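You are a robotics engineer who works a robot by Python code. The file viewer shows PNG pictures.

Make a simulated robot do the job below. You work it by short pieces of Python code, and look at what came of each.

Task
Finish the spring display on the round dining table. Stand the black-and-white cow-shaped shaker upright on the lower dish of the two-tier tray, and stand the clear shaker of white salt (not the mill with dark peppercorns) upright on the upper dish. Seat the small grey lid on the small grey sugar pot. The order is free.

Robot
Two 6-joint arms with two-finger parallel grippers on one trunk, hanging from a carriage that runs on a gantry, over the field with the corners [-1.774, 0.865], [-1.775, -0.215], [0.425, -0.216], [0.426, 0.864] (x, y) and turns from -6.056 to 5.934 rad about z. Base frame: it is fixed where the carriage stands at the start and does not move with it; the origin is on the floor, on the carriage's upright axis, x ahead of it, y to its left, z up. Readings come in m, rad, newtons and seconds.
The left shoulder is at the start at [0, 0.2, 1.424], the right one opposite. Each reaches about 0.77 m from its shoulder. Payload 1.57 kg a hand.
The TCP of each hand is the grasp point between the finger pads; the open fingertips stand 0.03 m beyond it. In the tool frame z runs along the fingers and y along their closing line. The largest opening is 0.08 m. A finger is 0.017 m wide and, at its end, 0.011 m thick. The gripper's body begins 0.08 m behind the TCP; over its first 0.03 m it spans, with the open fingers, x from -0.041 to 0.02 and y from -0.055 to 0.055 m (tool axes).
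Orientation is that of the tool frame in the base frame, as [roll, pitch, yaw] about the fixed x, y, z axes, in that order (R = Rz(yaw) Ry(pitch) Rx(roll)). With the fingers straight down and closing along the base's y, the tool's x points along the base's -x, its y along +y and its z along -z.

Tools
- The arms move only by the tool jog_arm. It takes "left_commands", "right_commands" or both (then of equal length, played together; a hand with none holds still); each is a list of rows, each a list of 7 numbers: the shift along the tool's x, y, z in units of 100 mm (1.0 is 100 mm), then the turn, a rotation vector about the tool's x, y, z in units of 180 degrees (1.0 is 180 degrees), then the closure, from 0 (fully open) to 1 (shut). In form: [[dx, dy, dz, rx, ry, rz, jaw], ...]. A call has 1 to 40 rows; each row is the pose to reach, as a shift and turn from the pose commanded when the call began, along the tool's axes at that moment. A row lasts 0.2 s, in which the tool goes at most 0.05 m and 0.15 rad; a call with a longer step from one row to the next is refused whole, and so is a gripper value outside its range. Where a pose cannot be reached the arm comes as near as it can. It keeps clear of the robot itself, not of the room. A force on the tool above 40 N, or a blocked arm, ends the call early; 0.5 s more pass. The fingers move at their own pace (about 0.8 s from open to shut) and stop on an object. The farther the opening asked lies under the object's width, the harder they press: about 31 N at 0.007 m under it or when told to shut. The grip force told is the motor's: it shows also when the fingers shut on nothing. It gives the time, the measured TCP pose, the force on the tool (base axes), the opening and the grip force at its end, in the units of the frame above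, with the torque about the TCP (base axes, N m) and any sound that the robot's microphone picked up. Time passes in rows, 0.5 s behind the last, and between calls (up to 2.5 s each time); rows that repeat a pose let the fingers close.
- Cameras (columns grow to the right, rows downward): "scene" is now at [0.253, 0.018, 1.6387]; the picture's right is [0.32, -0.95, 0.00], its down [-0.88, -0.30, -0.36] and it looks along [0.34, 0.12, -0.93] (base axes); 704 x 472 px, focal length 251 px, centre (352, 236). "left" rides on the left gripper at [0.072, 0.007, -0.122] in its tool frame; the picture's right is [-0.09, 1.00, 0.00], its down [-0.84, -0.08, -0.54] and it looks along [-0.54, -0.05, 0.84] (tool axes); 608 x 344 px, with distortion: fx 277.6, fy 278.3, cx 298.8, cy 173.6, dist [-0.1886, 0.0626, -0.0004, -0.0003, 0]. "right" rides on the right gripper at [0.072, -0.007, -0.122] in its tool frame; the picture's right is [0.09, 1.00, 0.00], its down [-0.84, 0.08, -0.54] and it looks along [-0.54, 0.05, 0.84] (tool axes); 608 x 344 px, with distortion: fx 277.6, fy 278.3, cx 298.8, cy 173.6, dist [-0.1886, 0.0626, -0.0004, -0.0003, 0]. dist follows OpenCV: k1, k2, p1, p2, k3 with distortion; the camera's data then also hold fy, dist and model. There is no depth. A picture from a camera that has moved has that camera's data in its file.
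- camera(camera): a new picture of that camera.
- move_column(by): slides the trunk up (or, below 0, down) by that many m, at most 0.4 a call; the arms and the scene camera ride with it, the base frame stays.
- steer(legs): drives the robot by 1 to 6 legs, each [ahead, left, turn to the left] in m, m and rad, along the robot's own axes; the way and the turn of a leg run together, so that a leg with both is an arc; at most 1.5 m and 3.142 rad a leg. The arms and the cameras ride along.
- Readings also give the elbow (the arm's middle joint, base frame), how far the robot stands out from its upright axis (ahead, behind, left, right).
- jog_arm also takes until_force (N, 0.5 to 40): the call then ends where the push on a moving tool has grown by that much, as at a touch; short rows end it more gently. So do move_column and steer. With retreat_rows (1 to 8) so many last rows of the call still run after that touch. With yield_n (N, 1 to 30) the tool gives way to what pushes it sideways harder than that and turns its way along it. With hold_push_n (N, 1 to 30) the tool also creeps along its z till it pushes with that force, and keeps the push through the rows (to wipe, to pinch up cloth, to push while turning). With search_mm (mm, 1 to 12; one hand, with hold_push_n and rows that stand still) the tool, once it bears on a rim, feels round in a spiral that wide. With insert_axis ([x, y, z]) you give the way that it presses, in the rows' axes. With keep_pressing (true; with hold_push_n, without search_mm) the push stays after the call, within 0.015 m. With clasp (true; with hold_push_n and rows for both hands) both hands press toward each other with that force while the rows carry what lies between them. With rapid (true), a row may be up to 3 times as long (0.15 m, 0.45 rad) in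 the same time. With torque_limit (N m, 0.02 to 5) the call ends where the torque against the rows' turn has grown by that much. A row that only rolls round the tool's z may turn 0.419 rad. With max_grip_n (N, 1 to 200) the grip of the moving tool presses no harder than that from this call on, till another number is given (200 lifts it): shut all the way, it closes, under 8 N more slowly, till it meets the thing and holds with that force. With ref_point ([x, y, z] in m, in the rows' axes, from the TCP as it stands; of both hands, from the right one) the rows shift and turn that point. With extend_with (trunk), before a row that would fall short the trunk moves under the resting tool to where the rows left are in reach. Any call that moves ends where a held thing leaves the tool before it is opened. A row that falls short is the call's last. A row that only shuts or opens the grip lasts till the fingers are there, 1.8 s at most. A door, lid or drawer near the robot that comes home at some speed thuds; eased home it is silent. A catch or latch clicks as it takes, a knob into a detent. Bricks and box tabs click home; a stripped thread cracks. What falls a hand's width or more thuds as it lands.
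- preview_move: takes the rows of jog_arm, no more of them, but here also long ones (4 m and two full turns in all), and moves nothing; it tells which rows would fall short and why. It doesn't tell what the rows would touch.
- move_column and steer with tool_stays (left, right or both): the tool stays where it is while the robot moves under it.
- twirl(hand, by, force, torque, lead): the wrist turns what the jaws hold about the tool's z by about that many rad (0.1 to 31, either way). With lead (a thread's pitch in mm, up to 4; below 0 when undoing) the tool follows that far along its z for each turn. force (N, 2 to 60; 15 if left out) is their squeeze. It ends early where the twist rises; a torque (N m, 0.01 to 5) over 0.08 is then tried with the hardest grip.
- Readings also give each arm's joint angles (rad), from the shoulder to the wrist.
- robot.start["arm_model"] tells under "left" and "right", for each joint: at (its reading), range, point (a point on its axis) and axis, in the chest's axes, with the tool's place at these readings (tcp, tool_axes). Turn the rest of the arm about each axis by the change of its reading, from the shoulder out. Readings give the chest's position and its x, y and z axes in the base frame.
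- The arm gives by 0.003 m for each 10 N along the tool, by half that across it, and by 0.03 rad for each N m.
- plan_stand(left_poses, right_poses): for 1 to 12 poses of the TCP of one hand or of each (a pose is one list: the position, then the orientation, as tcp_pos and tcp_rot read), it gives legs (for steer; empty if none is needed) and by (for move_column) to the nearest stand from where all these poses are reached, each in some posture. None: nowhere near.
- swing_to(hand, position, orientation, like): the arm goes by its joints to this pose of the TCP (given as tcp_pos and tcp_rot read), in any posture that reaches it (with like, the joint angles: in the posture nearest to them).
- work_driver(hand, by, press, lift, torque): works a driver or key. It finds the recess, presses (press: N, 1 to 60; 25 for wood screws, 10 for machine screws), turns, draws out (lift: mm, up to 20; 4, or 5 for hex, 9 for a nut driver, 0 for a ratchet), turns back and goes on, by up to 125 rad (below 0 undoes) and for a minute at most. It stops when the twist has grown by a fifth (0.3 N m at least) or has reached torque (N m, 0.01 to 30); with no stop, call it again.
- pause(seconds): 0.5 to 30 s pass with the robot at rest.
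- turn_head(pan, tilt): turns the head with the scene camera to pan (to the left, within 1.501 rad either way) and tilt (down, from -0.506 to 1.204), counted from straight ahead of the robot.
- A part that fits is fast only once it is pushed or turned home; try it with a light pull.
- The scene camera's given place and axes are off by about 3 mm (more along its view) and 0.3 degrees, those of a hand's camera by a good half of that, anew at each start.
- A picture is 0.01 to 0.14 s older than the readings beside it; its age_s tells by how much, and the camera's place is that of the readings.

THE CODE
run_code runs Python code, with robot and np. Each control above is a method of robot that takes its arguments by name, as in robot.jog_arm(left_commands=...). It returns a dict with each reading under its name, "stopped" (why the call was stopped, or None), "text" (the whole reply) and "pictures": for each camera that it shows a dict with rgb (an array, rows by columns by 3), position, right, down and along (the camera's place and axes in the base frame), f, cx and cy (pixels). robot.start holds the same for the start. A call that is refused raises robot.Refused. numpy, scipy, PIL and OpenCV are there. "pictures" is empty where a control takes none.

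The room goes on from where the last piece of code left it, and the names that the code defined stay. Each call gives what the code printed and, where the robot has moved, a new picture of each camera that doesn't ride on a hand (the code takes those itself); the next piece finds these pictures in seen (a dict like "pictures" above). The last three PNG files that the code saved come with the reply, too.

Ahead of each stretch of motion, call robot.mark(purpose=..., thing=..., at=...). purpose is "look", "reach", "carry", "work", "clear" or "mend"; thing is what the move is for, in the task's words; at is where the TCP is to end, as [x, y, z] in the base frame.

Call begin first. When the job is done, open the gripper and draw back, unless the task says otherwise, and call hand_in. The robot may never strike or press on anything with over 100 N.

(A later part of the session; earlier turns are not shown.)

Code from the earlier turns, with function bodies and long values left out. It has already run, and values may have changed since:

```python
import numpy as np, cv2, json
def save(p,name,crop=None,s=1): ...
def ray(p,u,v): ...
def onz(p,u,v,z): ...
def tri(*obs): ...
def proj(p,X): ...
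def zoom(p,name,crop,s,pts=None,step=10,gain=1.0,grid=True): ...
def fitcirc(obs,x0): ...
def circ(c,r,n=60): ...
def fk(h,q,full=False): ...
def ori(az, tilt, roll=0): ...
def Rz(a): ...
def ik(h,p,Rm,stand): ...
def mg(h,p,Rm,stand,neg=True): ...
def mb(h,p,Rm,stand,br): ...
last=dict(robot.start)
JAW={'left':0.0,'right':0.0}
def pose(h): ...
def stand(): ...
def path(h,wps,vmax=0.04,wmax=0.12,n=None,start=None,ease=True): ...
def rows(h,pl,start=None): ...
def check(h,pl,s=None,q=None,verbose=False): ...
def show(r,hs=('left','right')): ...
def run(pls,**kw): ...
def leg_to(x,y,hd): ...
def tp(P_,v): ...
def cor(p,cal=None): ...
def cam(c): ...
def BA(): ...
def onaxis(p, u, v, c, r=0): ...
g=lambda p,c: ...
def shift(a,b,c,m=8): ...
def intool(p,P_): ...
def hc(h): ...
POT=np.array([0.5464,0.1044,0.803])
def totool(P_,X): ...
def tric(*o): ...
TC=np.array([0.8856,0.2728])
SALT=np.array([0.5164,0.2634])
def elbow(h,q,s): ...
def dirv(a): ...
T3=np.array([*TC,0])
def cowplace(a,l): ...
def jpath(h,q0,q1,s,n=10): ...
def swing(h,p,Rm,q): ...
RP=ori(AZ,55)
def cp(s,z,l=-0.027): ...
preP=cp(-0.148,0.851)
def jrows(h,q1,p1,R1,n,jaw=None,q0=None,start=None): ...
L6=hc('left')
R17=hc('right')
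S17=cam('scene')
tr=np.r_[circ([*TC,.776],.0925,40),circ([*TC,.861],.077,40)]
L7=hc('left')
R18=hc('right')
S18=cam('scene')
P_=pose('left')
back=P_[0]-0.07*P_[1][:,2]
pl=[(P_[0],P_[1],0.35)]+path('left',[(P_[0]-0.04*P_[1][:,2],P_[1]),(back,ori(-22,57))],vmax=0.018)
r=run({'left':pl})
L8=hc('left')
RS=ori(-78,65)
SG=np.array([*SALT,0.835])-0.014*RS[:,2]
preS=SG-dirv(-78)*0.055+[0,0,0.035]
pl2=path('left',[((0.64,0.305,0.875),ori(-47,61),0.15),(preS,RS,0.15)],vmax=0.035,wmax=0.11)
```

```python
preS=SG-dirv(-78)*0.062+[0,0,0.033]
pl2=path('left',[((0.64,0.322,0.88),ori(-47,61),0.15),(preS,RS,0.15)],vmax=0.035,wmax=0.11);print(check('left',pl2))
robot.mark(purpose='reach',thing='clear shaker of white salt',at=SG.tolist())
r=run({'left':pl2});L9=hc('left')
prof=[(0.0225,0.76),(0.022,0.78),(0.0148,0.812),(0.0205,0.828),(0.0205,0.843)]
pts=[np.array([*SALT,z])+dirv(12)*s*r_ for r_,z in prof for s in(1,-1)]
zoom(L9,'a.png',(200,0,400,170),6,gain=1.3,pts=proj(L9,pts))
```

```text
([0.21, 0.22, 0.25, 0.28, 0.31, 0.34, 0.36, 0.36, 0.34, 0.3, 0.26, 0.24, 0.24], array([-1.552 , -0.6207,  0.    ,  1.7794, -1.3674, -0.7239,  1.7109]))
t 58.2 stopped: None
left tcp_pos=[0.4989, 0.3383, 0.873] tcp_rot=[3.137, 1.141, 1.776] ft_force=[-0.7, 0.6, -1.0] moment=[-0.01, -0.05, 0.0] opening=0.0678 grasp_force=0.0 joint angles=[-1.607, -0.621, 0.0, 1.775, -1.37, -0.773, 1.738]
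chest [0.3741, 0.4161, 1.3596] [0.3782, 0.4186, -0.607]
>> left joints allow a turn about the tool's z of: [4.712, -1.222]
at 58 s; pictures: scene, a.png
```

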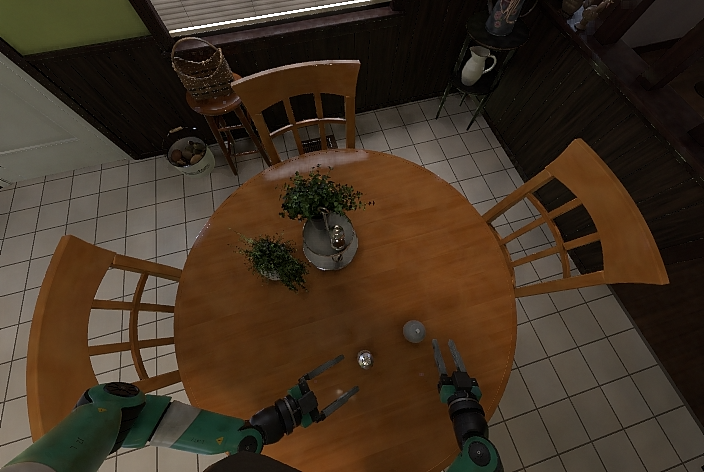

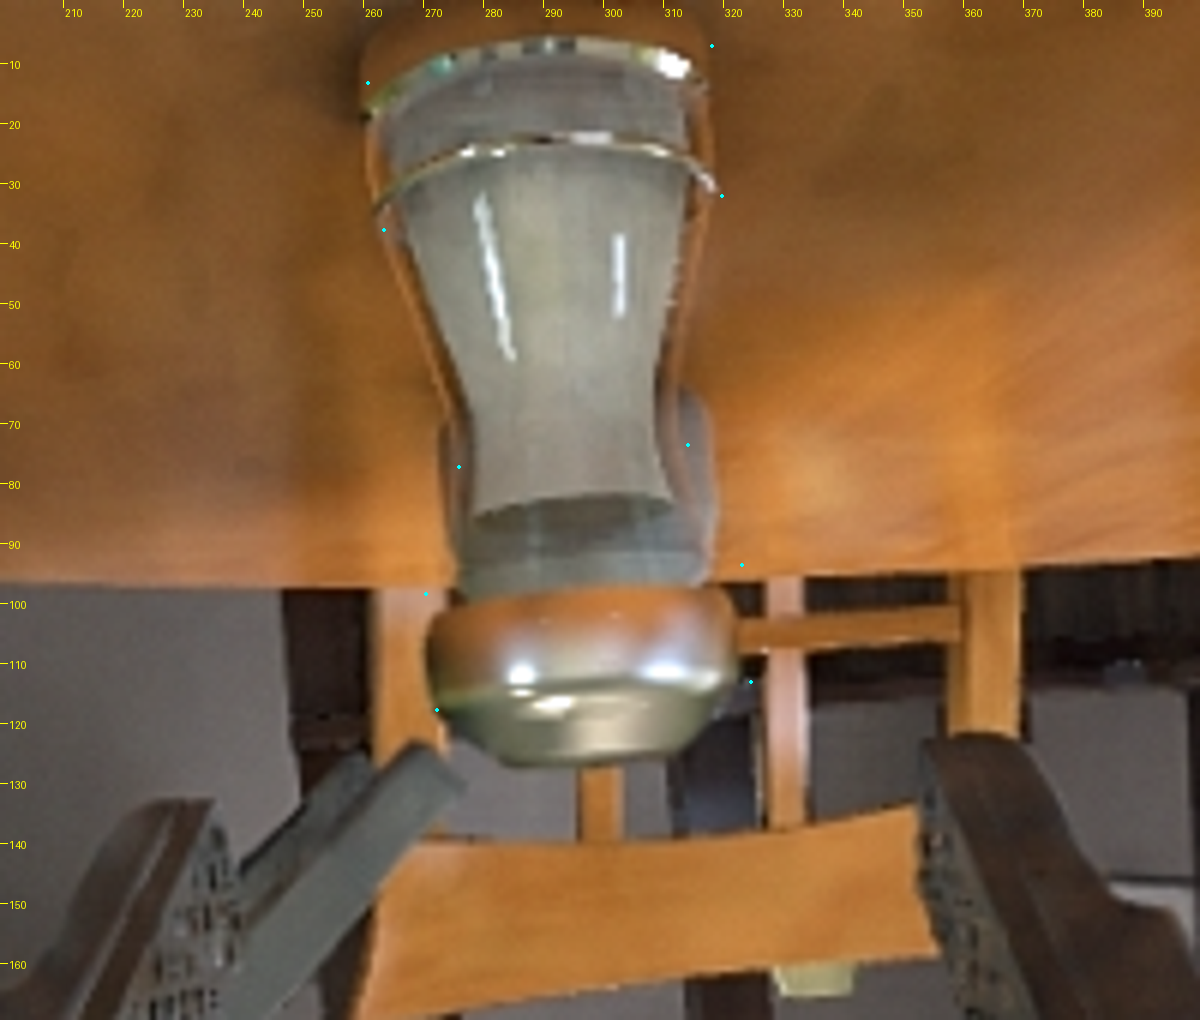

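```python
SALT3=np.array([*SALT,0.837])-dirv(12)*0.0009;SG=SALT3-0.014*RS[:,2]
pl=path('left',[(SG-0.03*RS[:,2],RS,0.2),(SG,RS,0.2)],vmax=0.015)+[(SG,RS,0.2),(SG,RS,1.0),(SG,RS,1.0),(SG+[0,0,.004],RS,1.0),(SG+[0,0,.012],RS,1.0)]
print(check('left',pl));pv=robot.preview_move(left_commands=rows('left',pl));print(pv['text'])
if 'every row' in pv['text']:
    robot.mark(purpose='reach',thing='clear shaker of white salt',at=SG.tolist())
    run({'left':pl});L10=hc('left');S19=cam('scene')
    zoom(L10,'a.png',(200,0,400,200),5,gain=1.3,pts=proj(L10,np.array(pts)+[0,0,.012]))
    zoom(S19,'c.png',(325,330,395,400),14,gain=1.8,pts=proj(cor(S19),circ(SALT3+[0,0,.012],.0205,16)))
SPOT=T3+dirv(112)*0.044;AS=-25;RU=ori(AS,65)
UP=SPOT+[0,0,0.837+0.104]-0.014*RU[:,2];preU=UP-dirv(AS)*0.075+[0,0,0.024]
pl3=path('left',[(SG+[0.015,0.008,0.05],ori(-75,65)),((0.66,0.335,0.96),ori(-45,65)),(preU,RU)],vmax=0.028,wmax=0.1)
print(SPOT,UP,preU,check('left',pl3+[(UP+[0,0,.022],RU,1),(UP,RU,1)]));print(robot.preview_move(left_commands=rows('left',pl3))['text'])
```

```text
([0.23, 0.35, 0.44, 0.51, 0.57, 0.61, 0.62, 0.62, 0.62, 0.62, 0.62, 0.62], array([-1.1285, -0.4369,  0.    ,  1.6141, -1.3719, -0.3447,  1.5243]))
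every row is in reach
t 61.9 stopped: None
left tcp_pos=[0.5137, 0.2754, 0.8546] tcp_rot=[-3.139, 1.128, 1.78] ft_force=[0.8, 0.1, -1.2] moment=[0.02, 0.02, -0.05] opening=0.0394 grasp_force=31.0 joint angles=[-1.131, -0.435, 0.0, 1.621, -1.332, -0.349, 1.485]
chest [0.3741, 0.4161, 1.3596] [0.3782, 0.4186, -0.607]
>> left joints allow a turn about the tool's z of: [4.538, -1.571]
[0.8691 0.3136 0.    ] [0.8576 0.319  0.9469] [0.7896 0.3507 0.9709] ([0.62, 0.59, 0.56, 0.45, 0.36, 0.32, 0.3, 0.3, 0.29, 0.29, 0.28, 0.27, 0.25, 0.23, 0.22, 0.21, 0.27, 0.35], array([-0.1507, -0.0527,  0.    ,  1.7083, -0.5253, -0.6076,  0.5839]))
every row is in reach
at 62 s; pictures: scene, a.png, c.png
```

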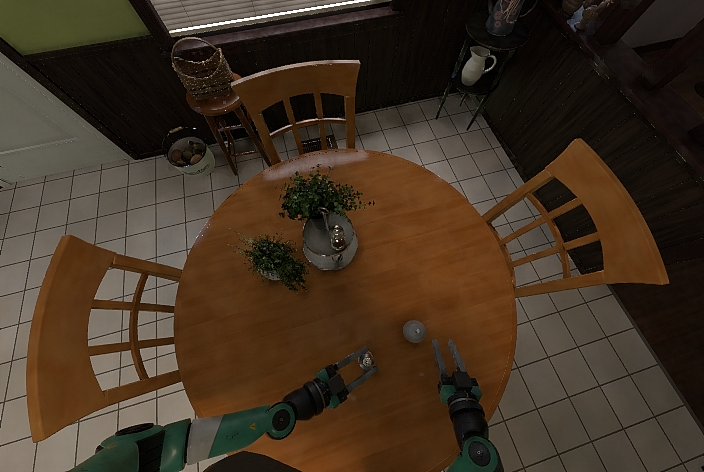

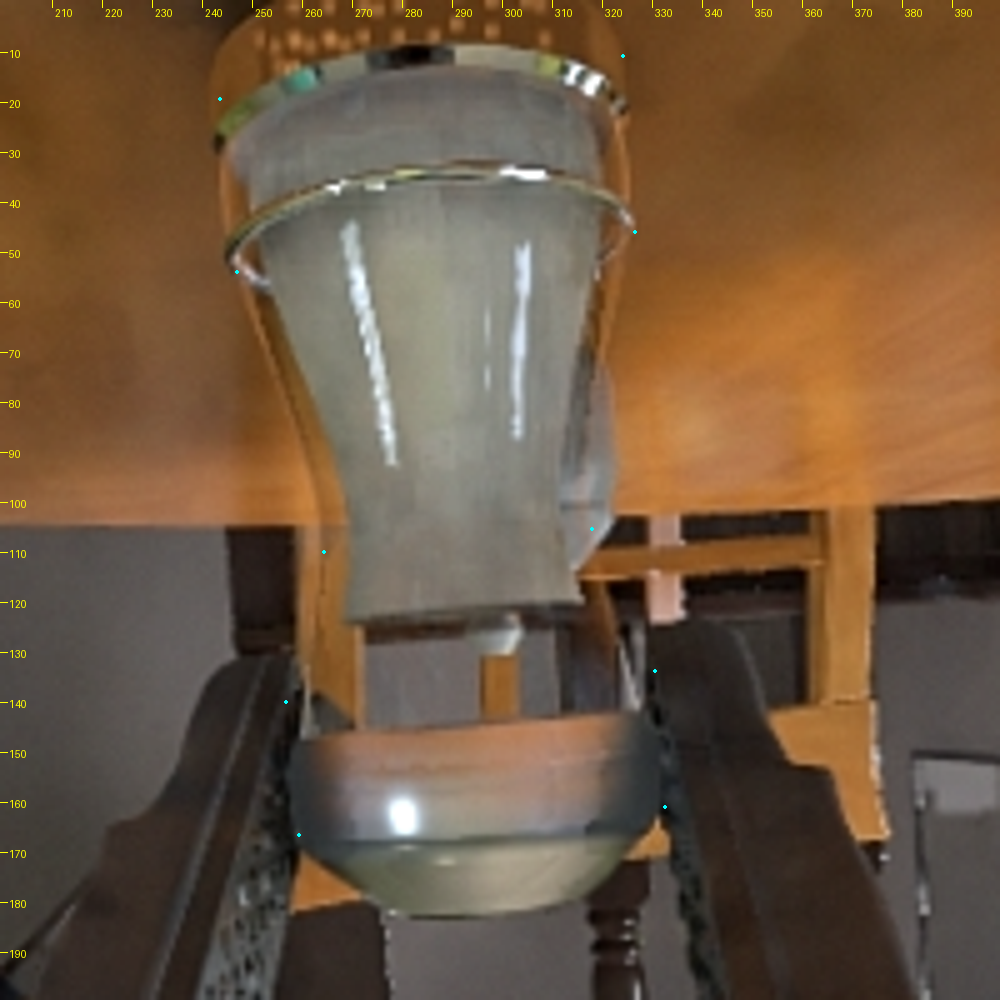

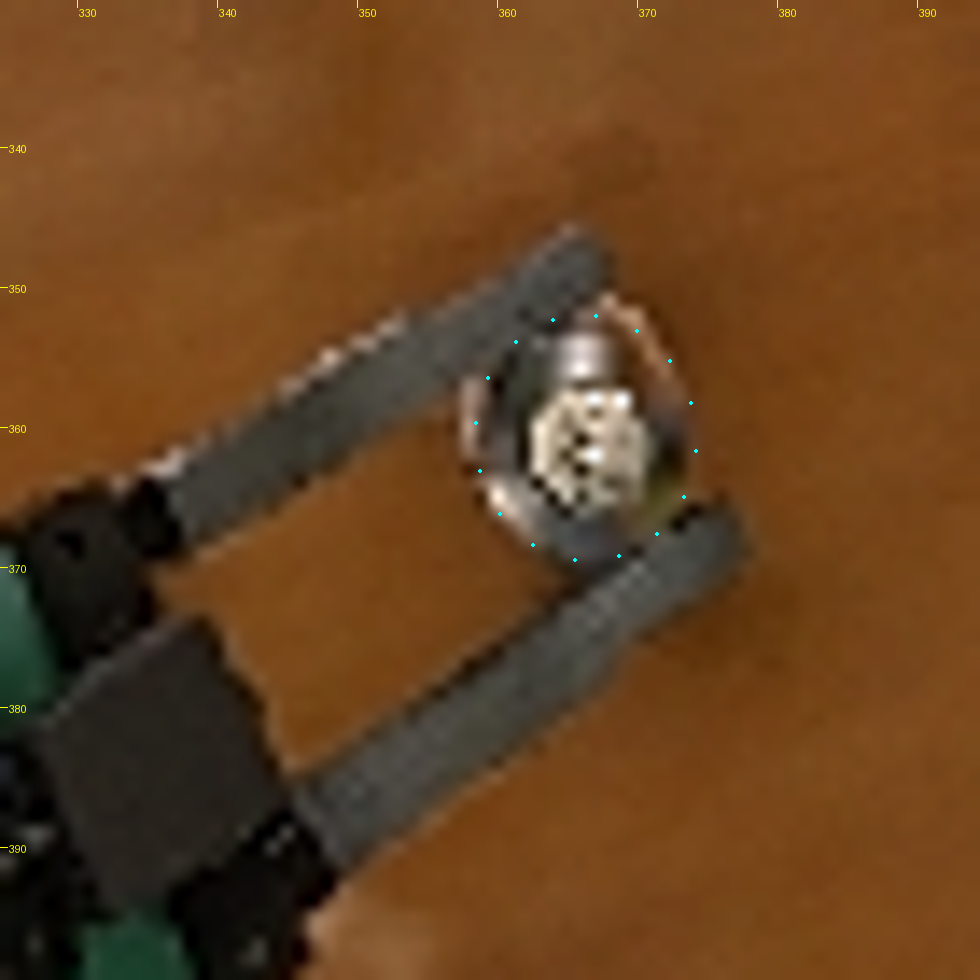

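```python
preU=UP-dirv(AS)*0.065-dirv(AS+90)*0.005+[0,0,0.026]
pl3=path('left',[(SG+[0.015,0.008,0.05],ori(-75,65)),((0.66,0.33,0.962),ori(-45,65)),(preU,RU)],vmax=0.026,wmax=0.1)
robot.mark(purpose='carry',thing='clear shaker of white salt to the upper dish',at=UP.tolist())
r=run({'left':pl3});L11=hc('left');S20=cam('scene');R20=hc('right')
zoom(L11,'a.png',(130,0,450,220),4,gain=1.3,pts=proj(L11,np.r_[circ([*TC,.876],.076,40),circ(SPOT+[0,0,.864],.0228,20)]))
zoom(S20,'c.png',(270,195,370,295),10,gain=1.9,pts=proj(cor(S20),np.r_[circ(SPOT+[0,0,.864],.0228,24),circ(SPOT+[0,0,.965],.0205,12)]))
zoom(R20,'b.png',(400,120,608,320),5,gain=1.6)
```

```text
t 65.9 stopped: None
left tcp_pos=[0.7966, 0.3414, 0.973] tcp_rot=[-3.127, 1.136, 2.72] ft_force=[0.2, -0.3, -1.1] moment=[0.01, 0.02, 0.01] opening=0.0394 grasp_force=31.1 joint angles=[-0.278, -0.25, 0.0, 2.005, -0.606, -0.757, 0.67]
chest [0.3741, 0.4161, 1.3596] [0.3782, 0.4186, -0.607]
>> left joints allow a turn about the tool's z of: [3.665, -2.269]
at 66 s; pictures: scene, a.png, c.png, b.png
```

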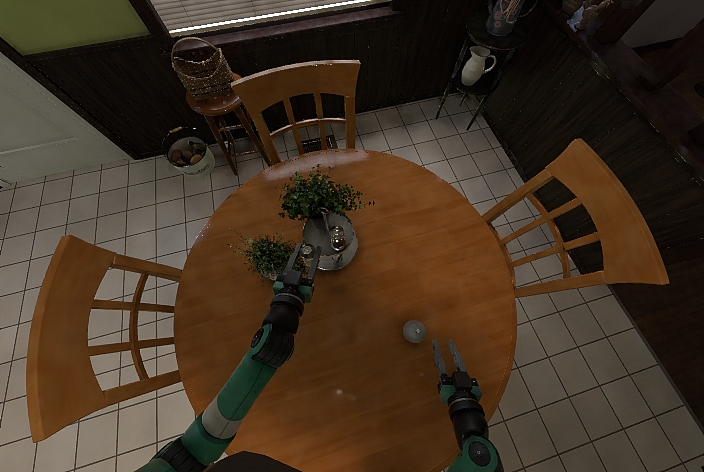

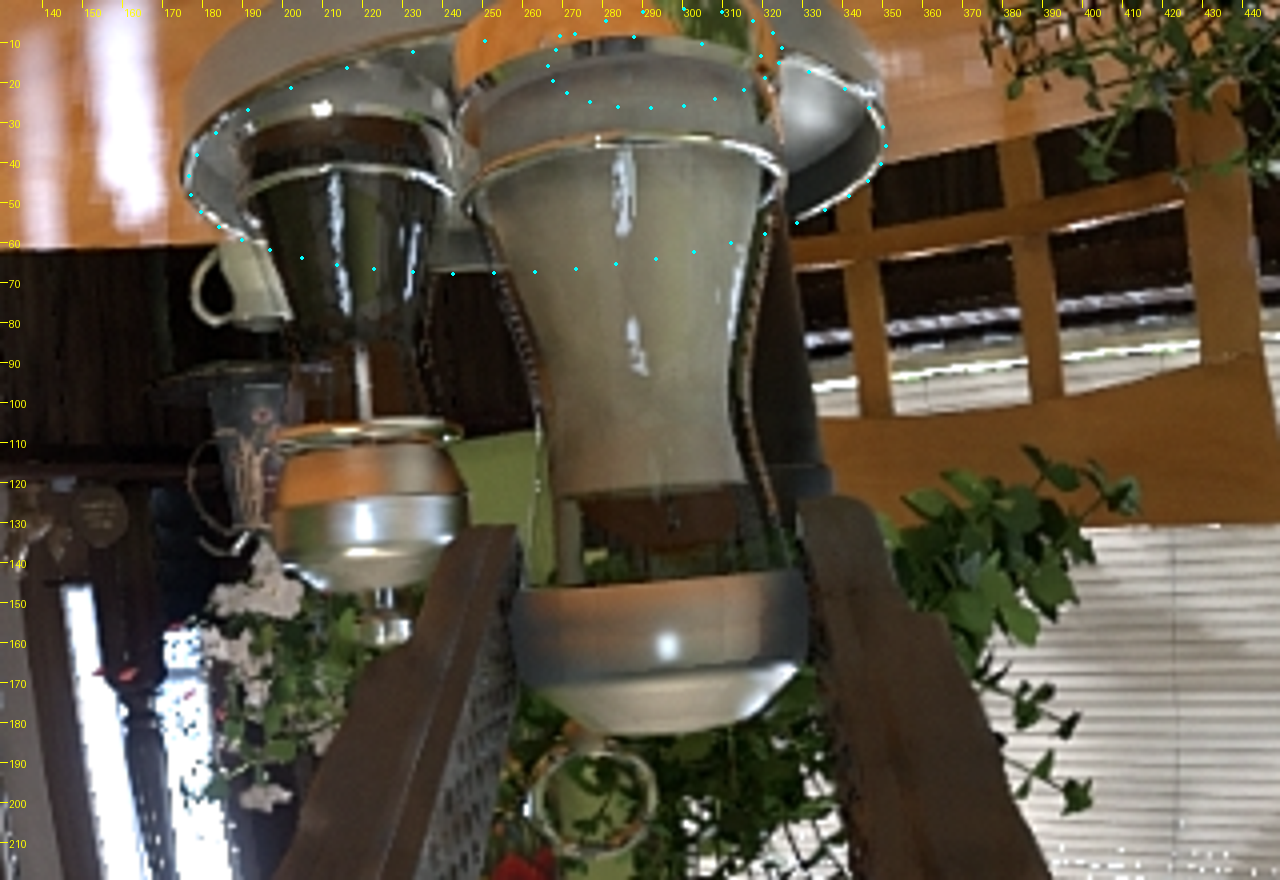

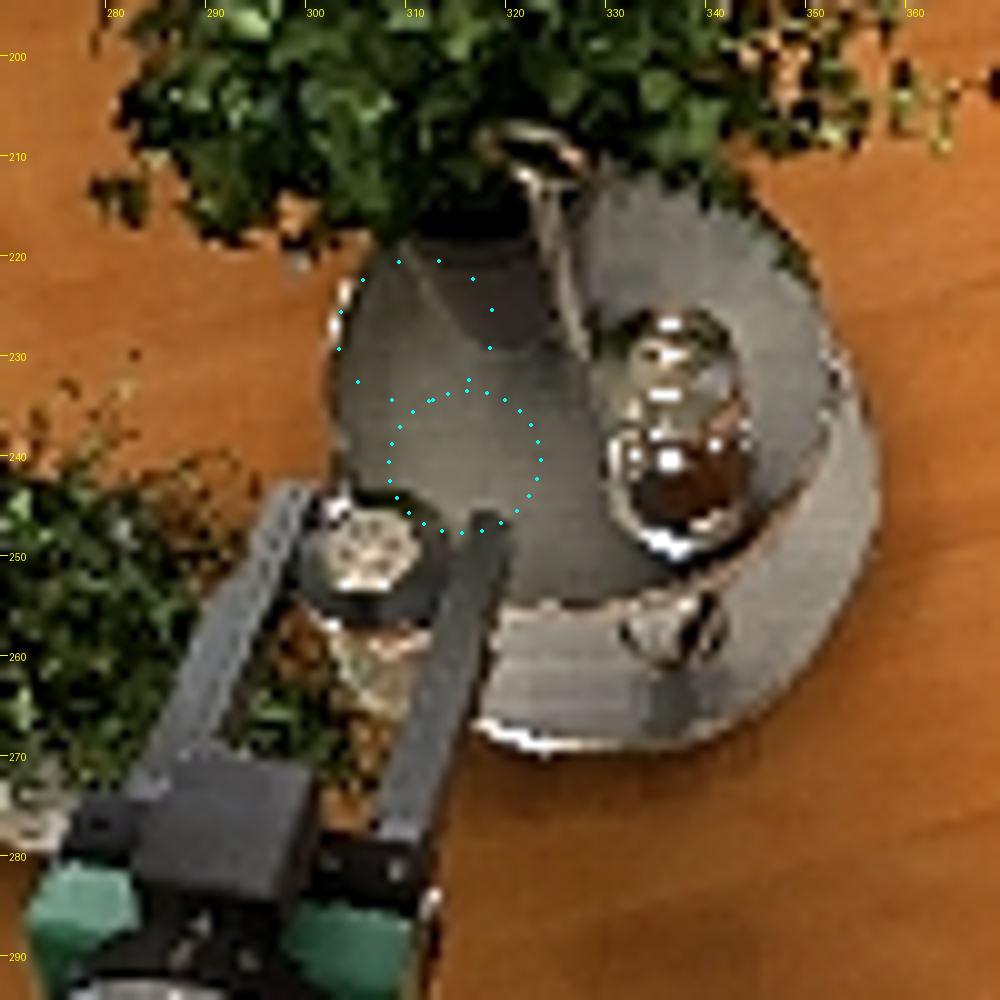

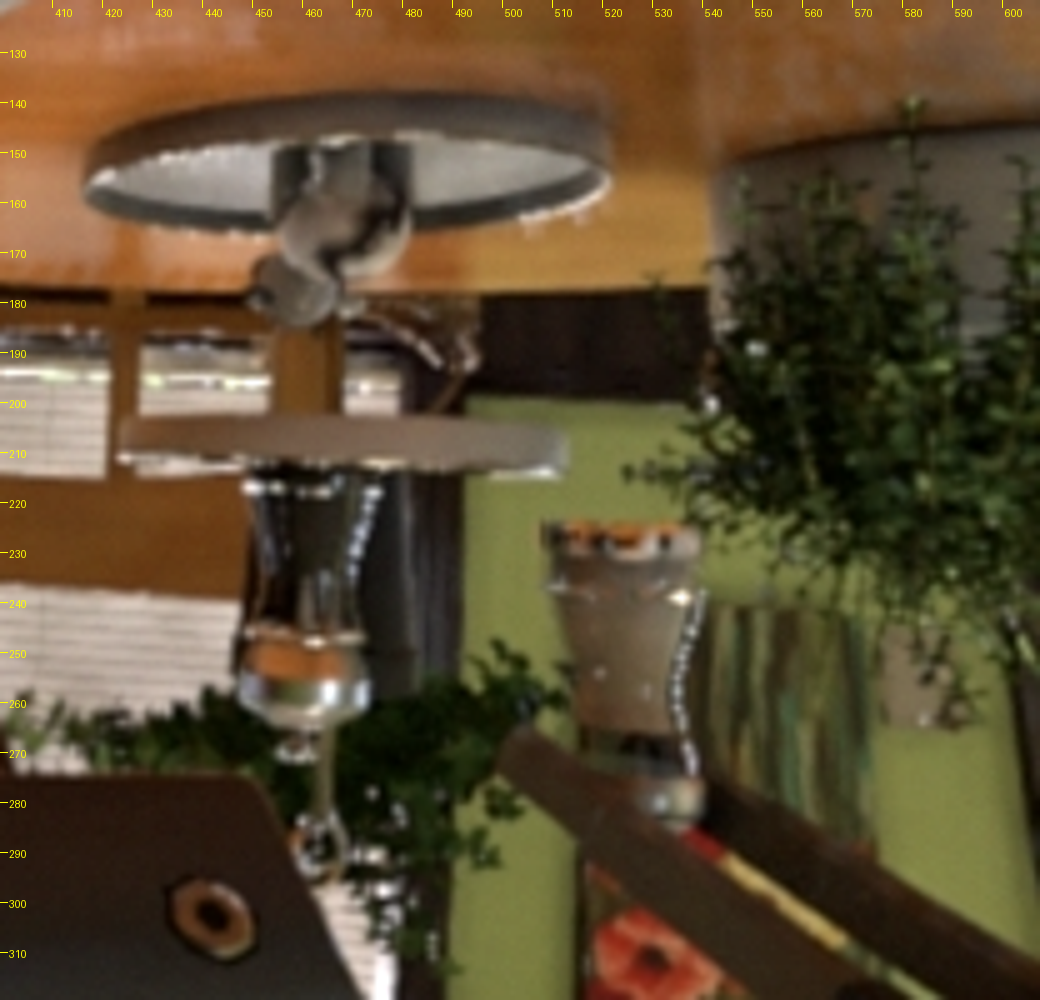

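```python
U2=UP-dirv(AS)*0.003-dirv(AS+90)*0.0005
pl=path('left',[(U2-dirv(AS)*0.035+[0,0,.022],RU),(U2-dirv(AS)*0.004+[0,0,.019],RU),(U2+[0,0,.012],RU),(U2+[0,0,.005],RU)],vmax=0.005,ease=False)+[(U2+[0,0,z],RU,1.0) for z in np.arange(.0035,-.0075,-.0015)]
print(len(pl),check('left',pl))
robot.mark(purpose='carry',thing='clear shaker of white salt to the upper dish',at=U2.tolist())
r=run({'left':pl},until_force=3);L12=hc('left');S21=cam('scene');R21=hc('right')
zoom(L12,'a.png',(110,0,430,220),4,gain=1.3,pts=proj(L12,np.r_[circ([*TC,.876],.076,40)]))
zoom(S21,'c.png',(270,195,370,295),10,gain=1.9)
zoom(R21,'b.png',(400,120,608,320),5,gain=1.6)
```

```text
23 ([0.21, 0.22, 0.23, 0.23, 0.24, 0.25, 0.25, 0.26, 0.26, 0.27, 0.27, 0.28, 0.29, 0.31, 0.33, 0.34, 0.34, 0.35, 0.35, 0.36, 0.36, 0.37, 0.37], array([-0.1563, -0.0599,  0.    ,  1.6864, -0.5548, -0.5855,  0.6191]))
t 70.8 stopped: stopped in row 21 (left hand): the force on the tool changed by as much as was asked; the commanded pose now lies on the row's line, as far along as the tool got
left tcp_pos=[0.8557, 0.321, 0.9471] tcp_rot=[3.132, 1.136, 2.696] ft_force=[-0.4, 1.1, 0.3] moment=[0.05, -0.01, 0.0] opening=0.0394 grasp_force=31.2 joint angles=[-0.152, -0.066, 0.0, 1.723, -0.527, -0.609, 0.581]
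chest [0.3742, 0.4161, 1.3595] [0.3782, 0.4186, -0.607]
>> left joints allow a turn about the tool's z of: [3.491, -2.443]
>> stopped in row 21 (left hand): the force on the tool changed by as much as was asked; the commanded pose now lies on the row's line, as far along as the tool got
at 71 s; pictures: scene, a.png, c.png, b.png
```

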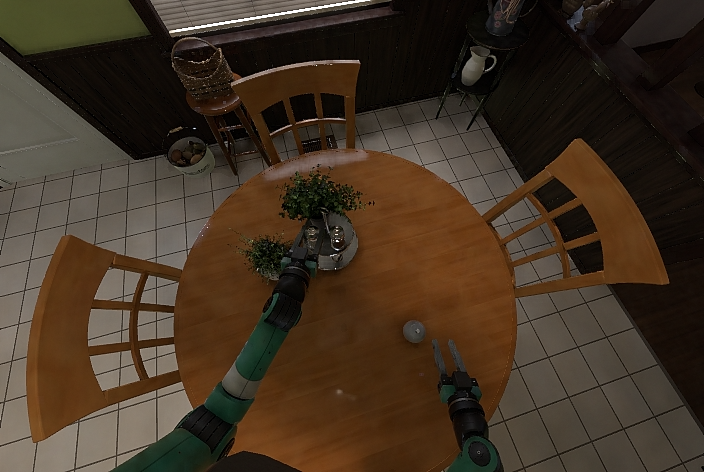

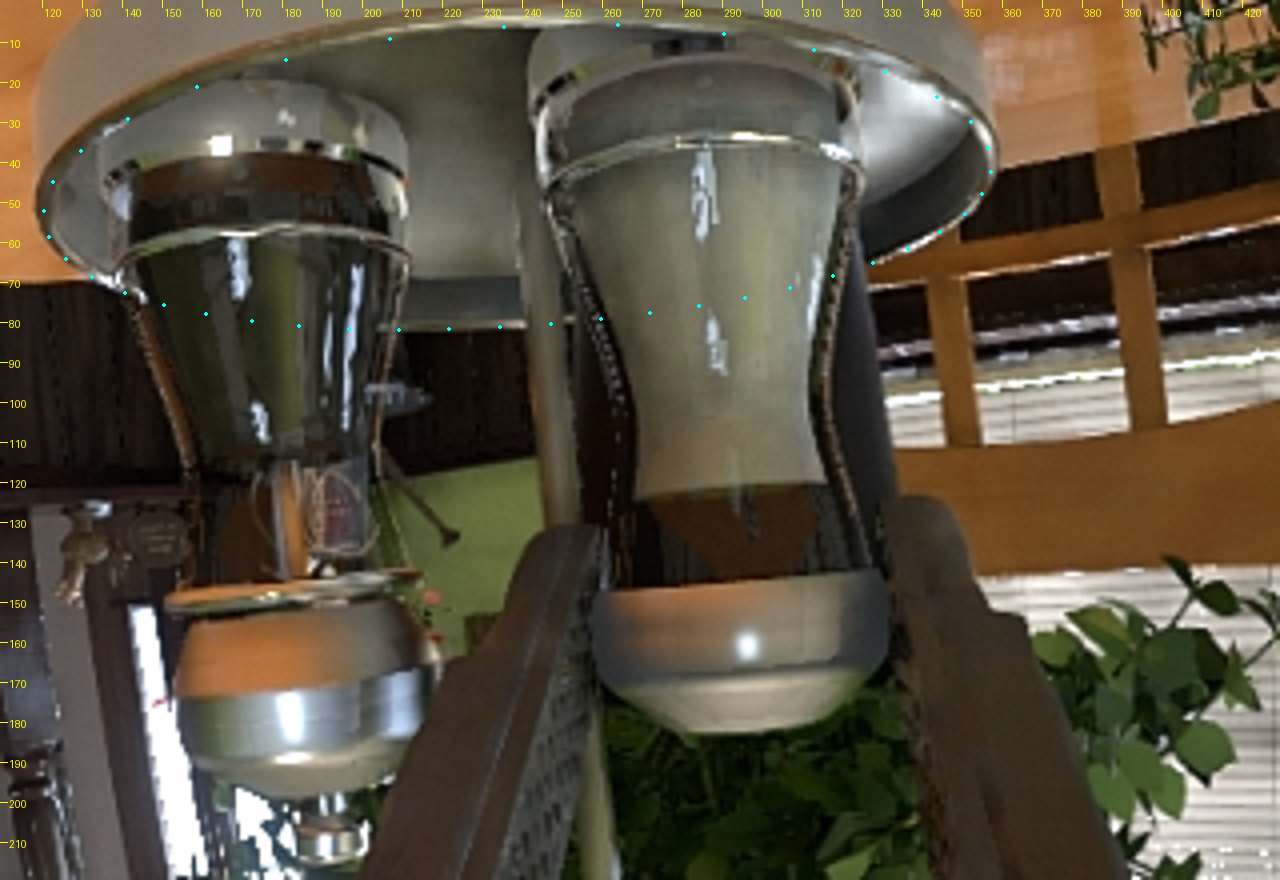

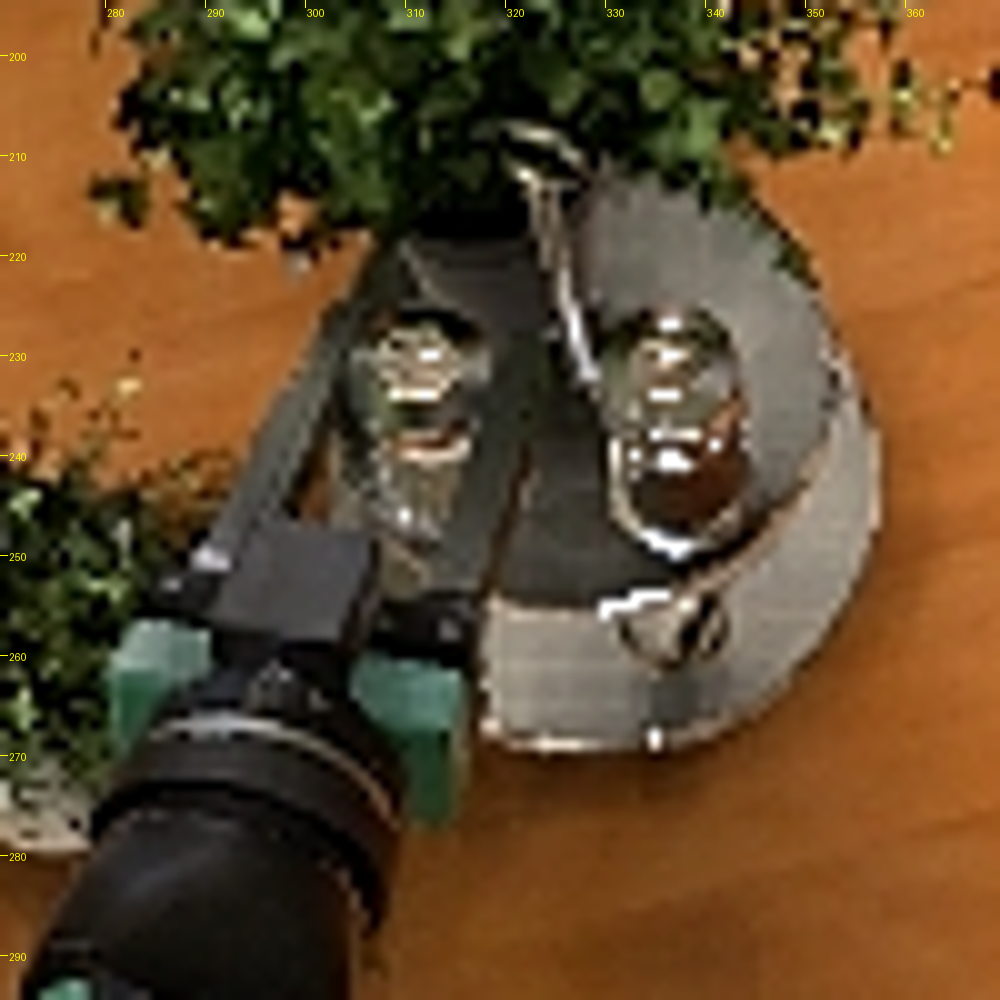

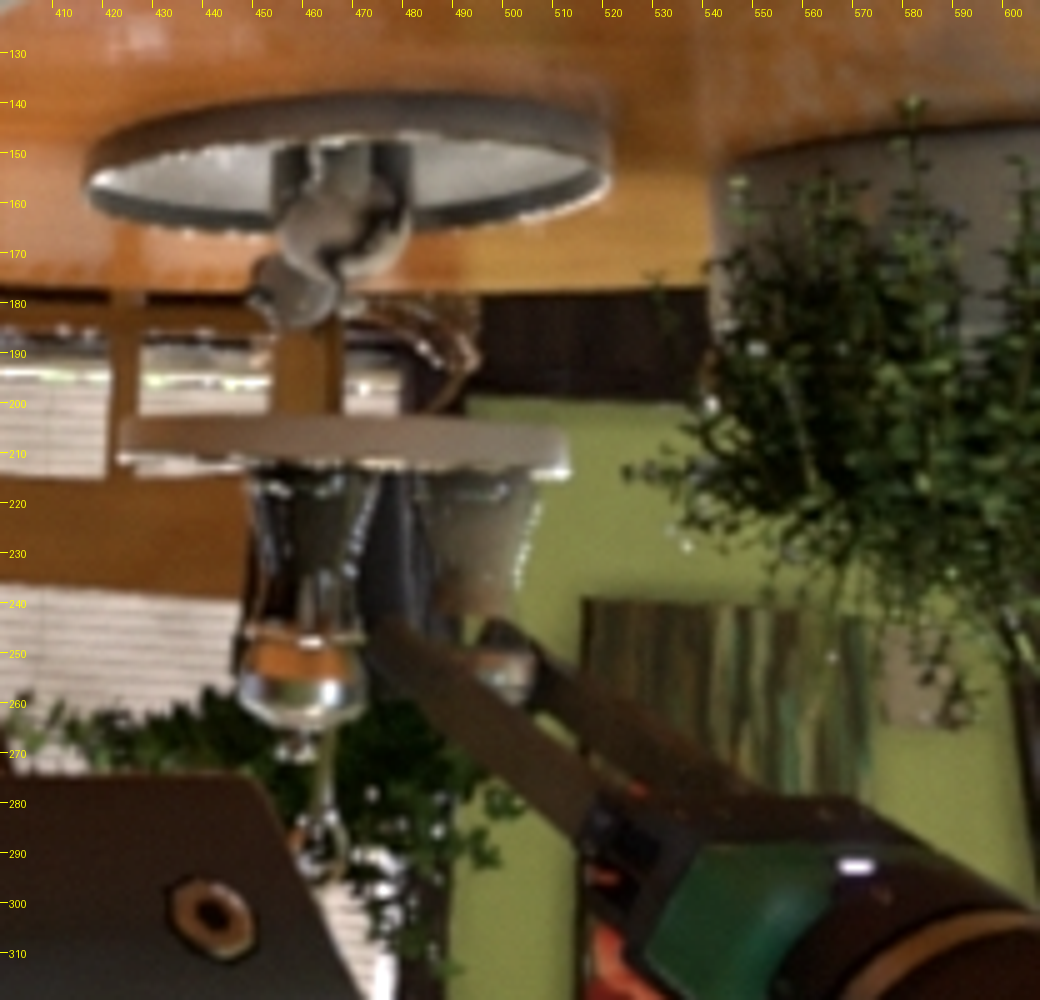

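```python
P_=pose('left');JAW['left']=0.36
end=np.array([0.70,0.375,0.975])
pl=[(P_[0],P_[1],0.36)]+path('left',[(P_[0]-0.025*P_[1][:,2],P_[1],0.36),(P_[0]-0.05*P_[1][:,2],P_[1],0.36),(P_[0]-dirv(AS)*0.075+[0,0,.026],P_[1],0.36),(end,ori(-29,61),0.0)],vmax=0.022)
print(check('left',pl));pv=robot.preview_move(left_commands=rows('left',pl));print(pv['text'])
if 'every row' in pv['text']:
    robot.mark(purpose='clear',thing='clear shaker of white salt',at=end.tolist())
    r=run({'left':pl});L13=hc('left');S22=cam('scene');R22=hc('right')
    zoom(L13,'a.png',(180,0,460,220),4,gain=1.3,pts=proj(L13,np.r_[circ([*TC,.876],.076,40)]))
    zoom(S22,'c.png',(235,165,445,355),5,gain=1.9,pts=proj(cor(S22),[POT+[0,0,.025],(0.8421,0.2521,0.974),(0.8853,0.2732,1.0163)]))
    zoom(R22,'b.png',(320,20,560,310),4,gain=1.7)
```

```text
([0.35, 0.34, 0.31, 0.27, 0.24, 0.21, 0.18, 0.15, 0.12, 0.06, 0.02, 0.0], array([-0.615 , -0.5173,  0.    ,  2.2475, -0.7772, -0.9587,  0.9136]))
every row is in reach
t 74.1 stopped: None
left tcp_pos=[0.6978, 0.3751, 0.9762] tcp_rot=[-3.141, 1.063, 2.634] ft_force=[0.0, -0.2, 0.3] moment=[0.0, 0.04, 0.0] opening=0.0785 grasp_force=0.0 joint angles=[-0.628, -0.518, 0.0, 2.251, -0.784, -0.97, 0.922]
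chest [0.3741, 0.4161, 1.3596] [0.3782, 0.4186, -0.607]
>> left joints allow a turn about the tool's z of: [3.84, -2.094]
at 74 s; pictures: scene, a.png, c.png, b.png
```

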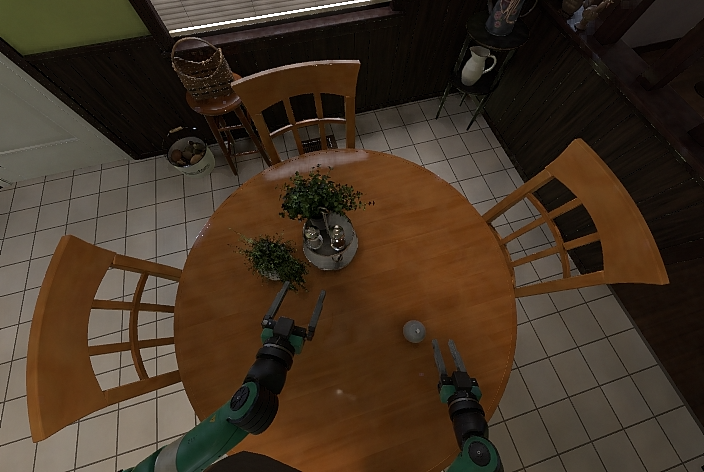

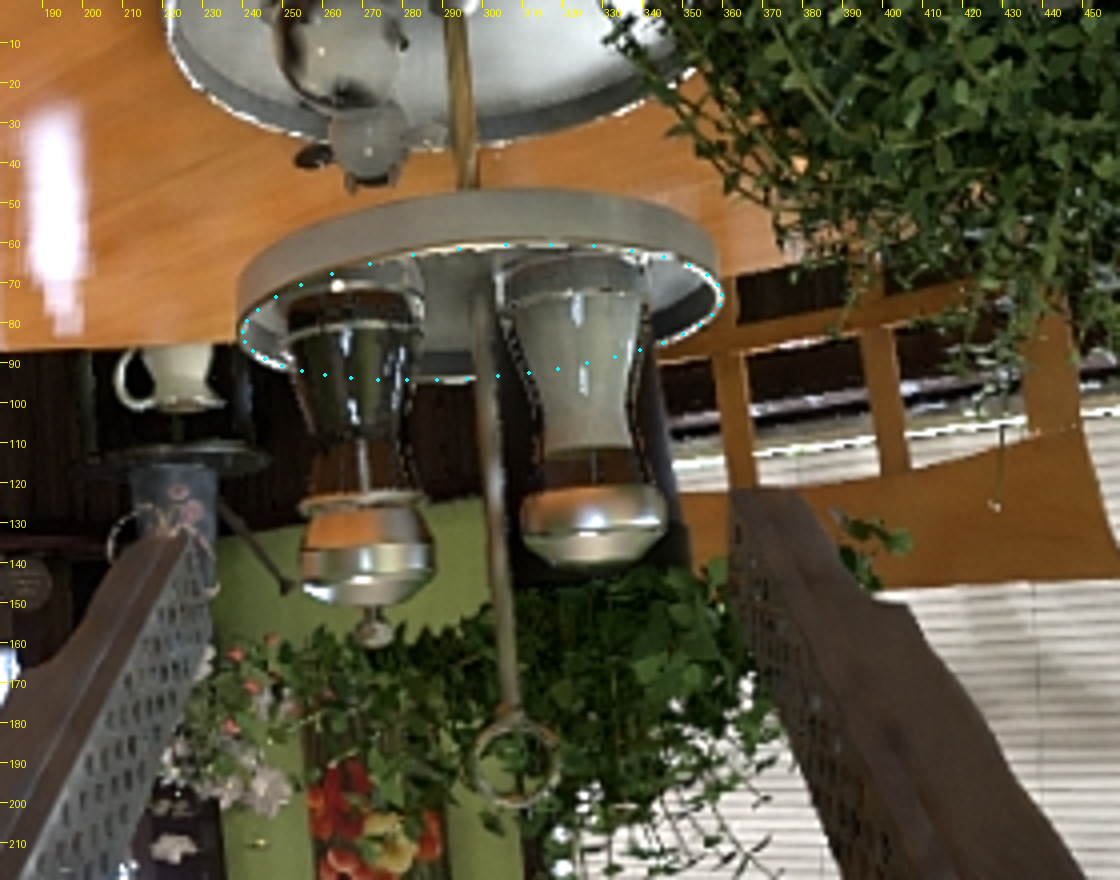

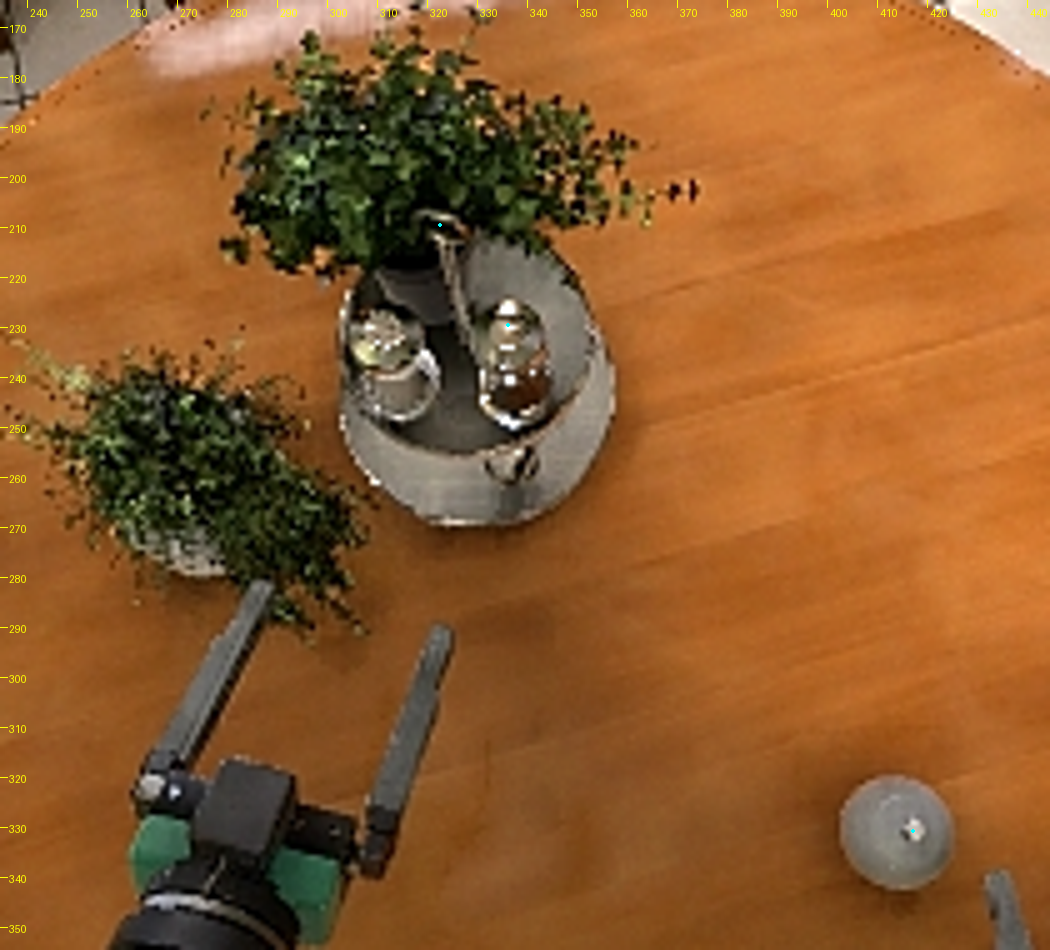

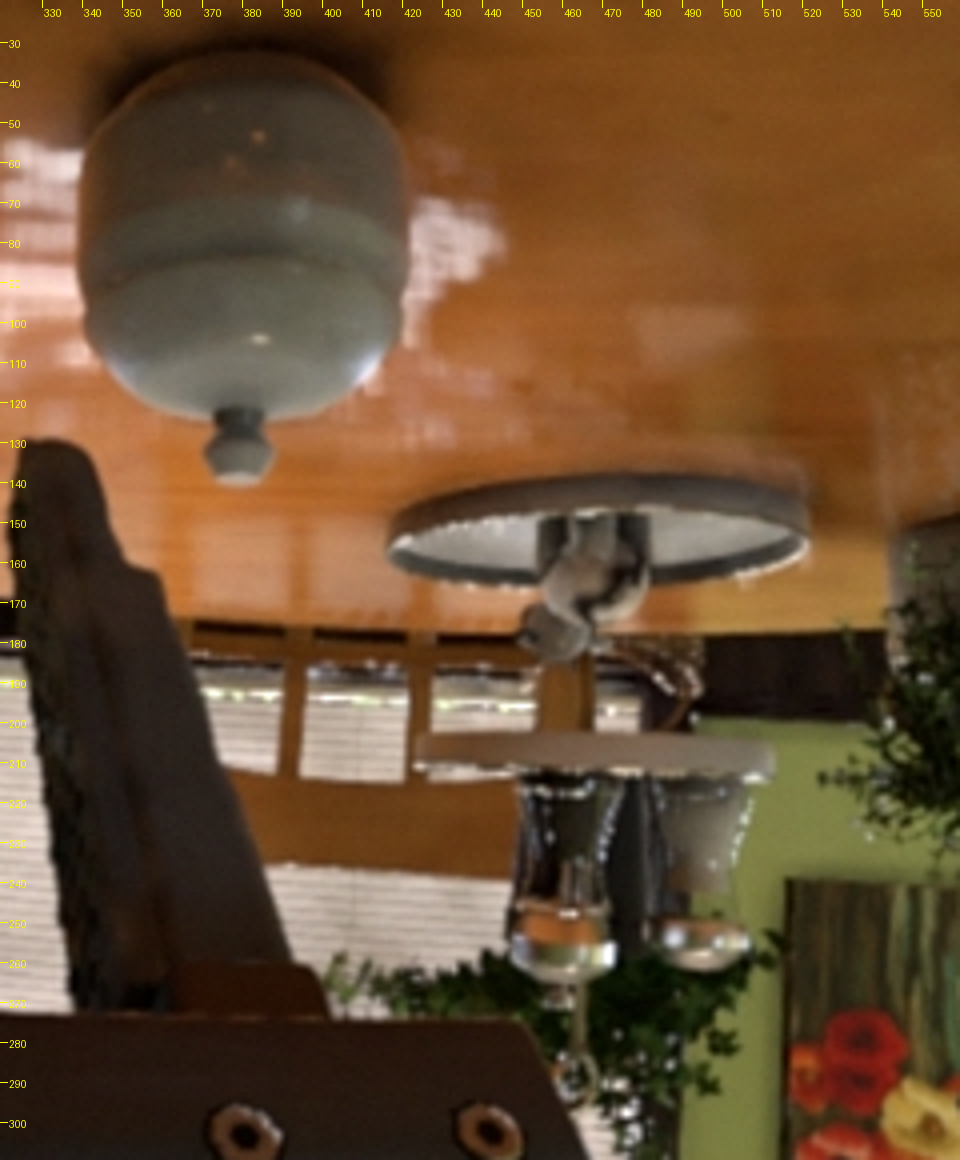

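```python
end=np.array([0.45,0.0,0.94]);pl=path('right',[(end,ori(-40,58),0.0)],vmax=0.03)
print(check('right',pl));pv=robot.preview_move(right_commands=rows('right',pl));print(pv['text'])
if 'every row' in pv['text']:
    robot.mark(purpose='clear',thing='small grey sugar pot with its lid',at=end.tolist())
    r=run({'right':pl});S23=cam('scene')
    zoom(S23,'c.png',(235,165,485,385),4,gain=1.9,pts=proj(cor(S23),[POT+[0,0,.025]]))
```

```text
([0.0, 0.03, 0.05, 0.09, 0.12, 0.13], array([ 0.639 , -0.4458,  0.    ,  2.1043,  0.6416, -0.8301, -0.7796]))
every row is in reach
t 75.8 stopped: None
right tcp_pos=[0.4519, -0.0004, 0.9403] tcp_rot=[-3.14, 1.016, 2.443] ft_force=[-0.3, 0.0, 0.0] moment=[-0.01, -0.04, 0.01] opening=0.0799 grasp_force=0.1 joint angles=[0.63, -0.447, 0.0, 2.105, 0.637, -0.822, -0.775]
chest [0.3741, 0.4161, 1.3596] [0.3782, 0.4186, -0.607]
>> right joints allow a turn about the tool's z of: [3.665, -2.269]
at 76 s; pictures: scene, c.png
```

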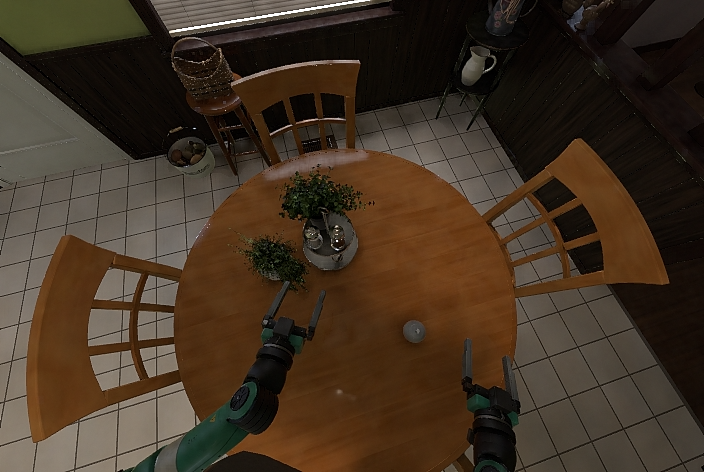

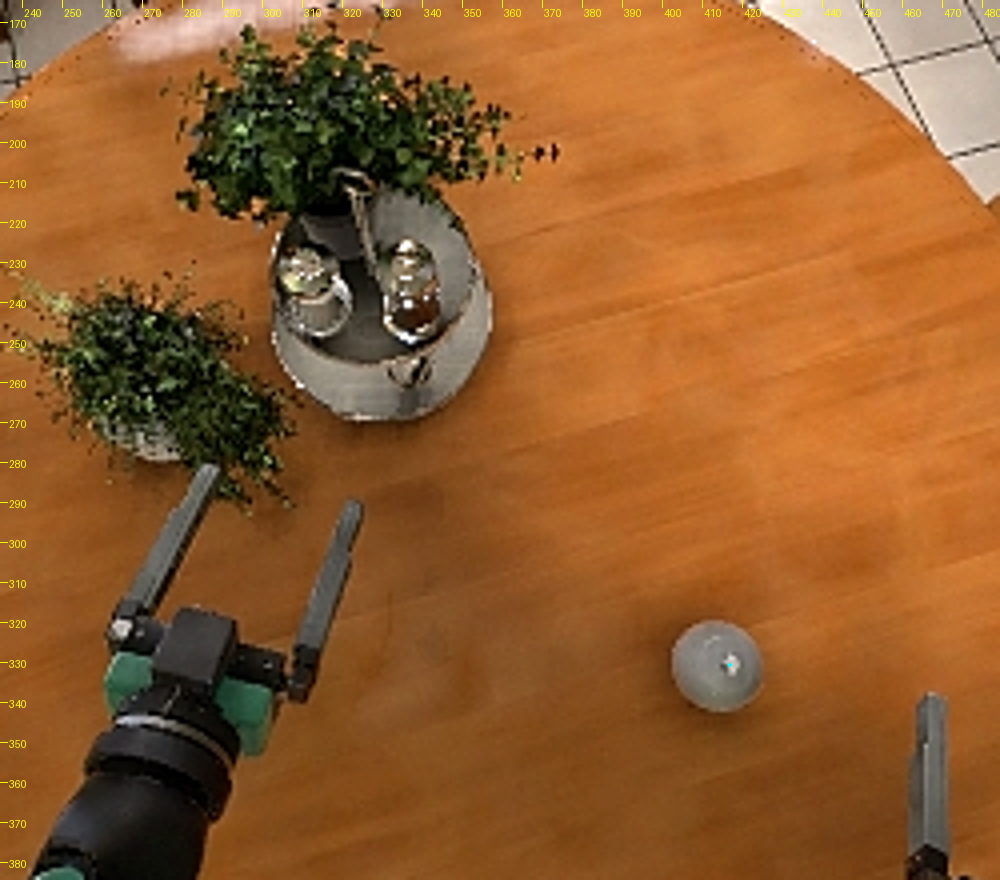

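Request:
hand_in()

```text
Handed in.
```

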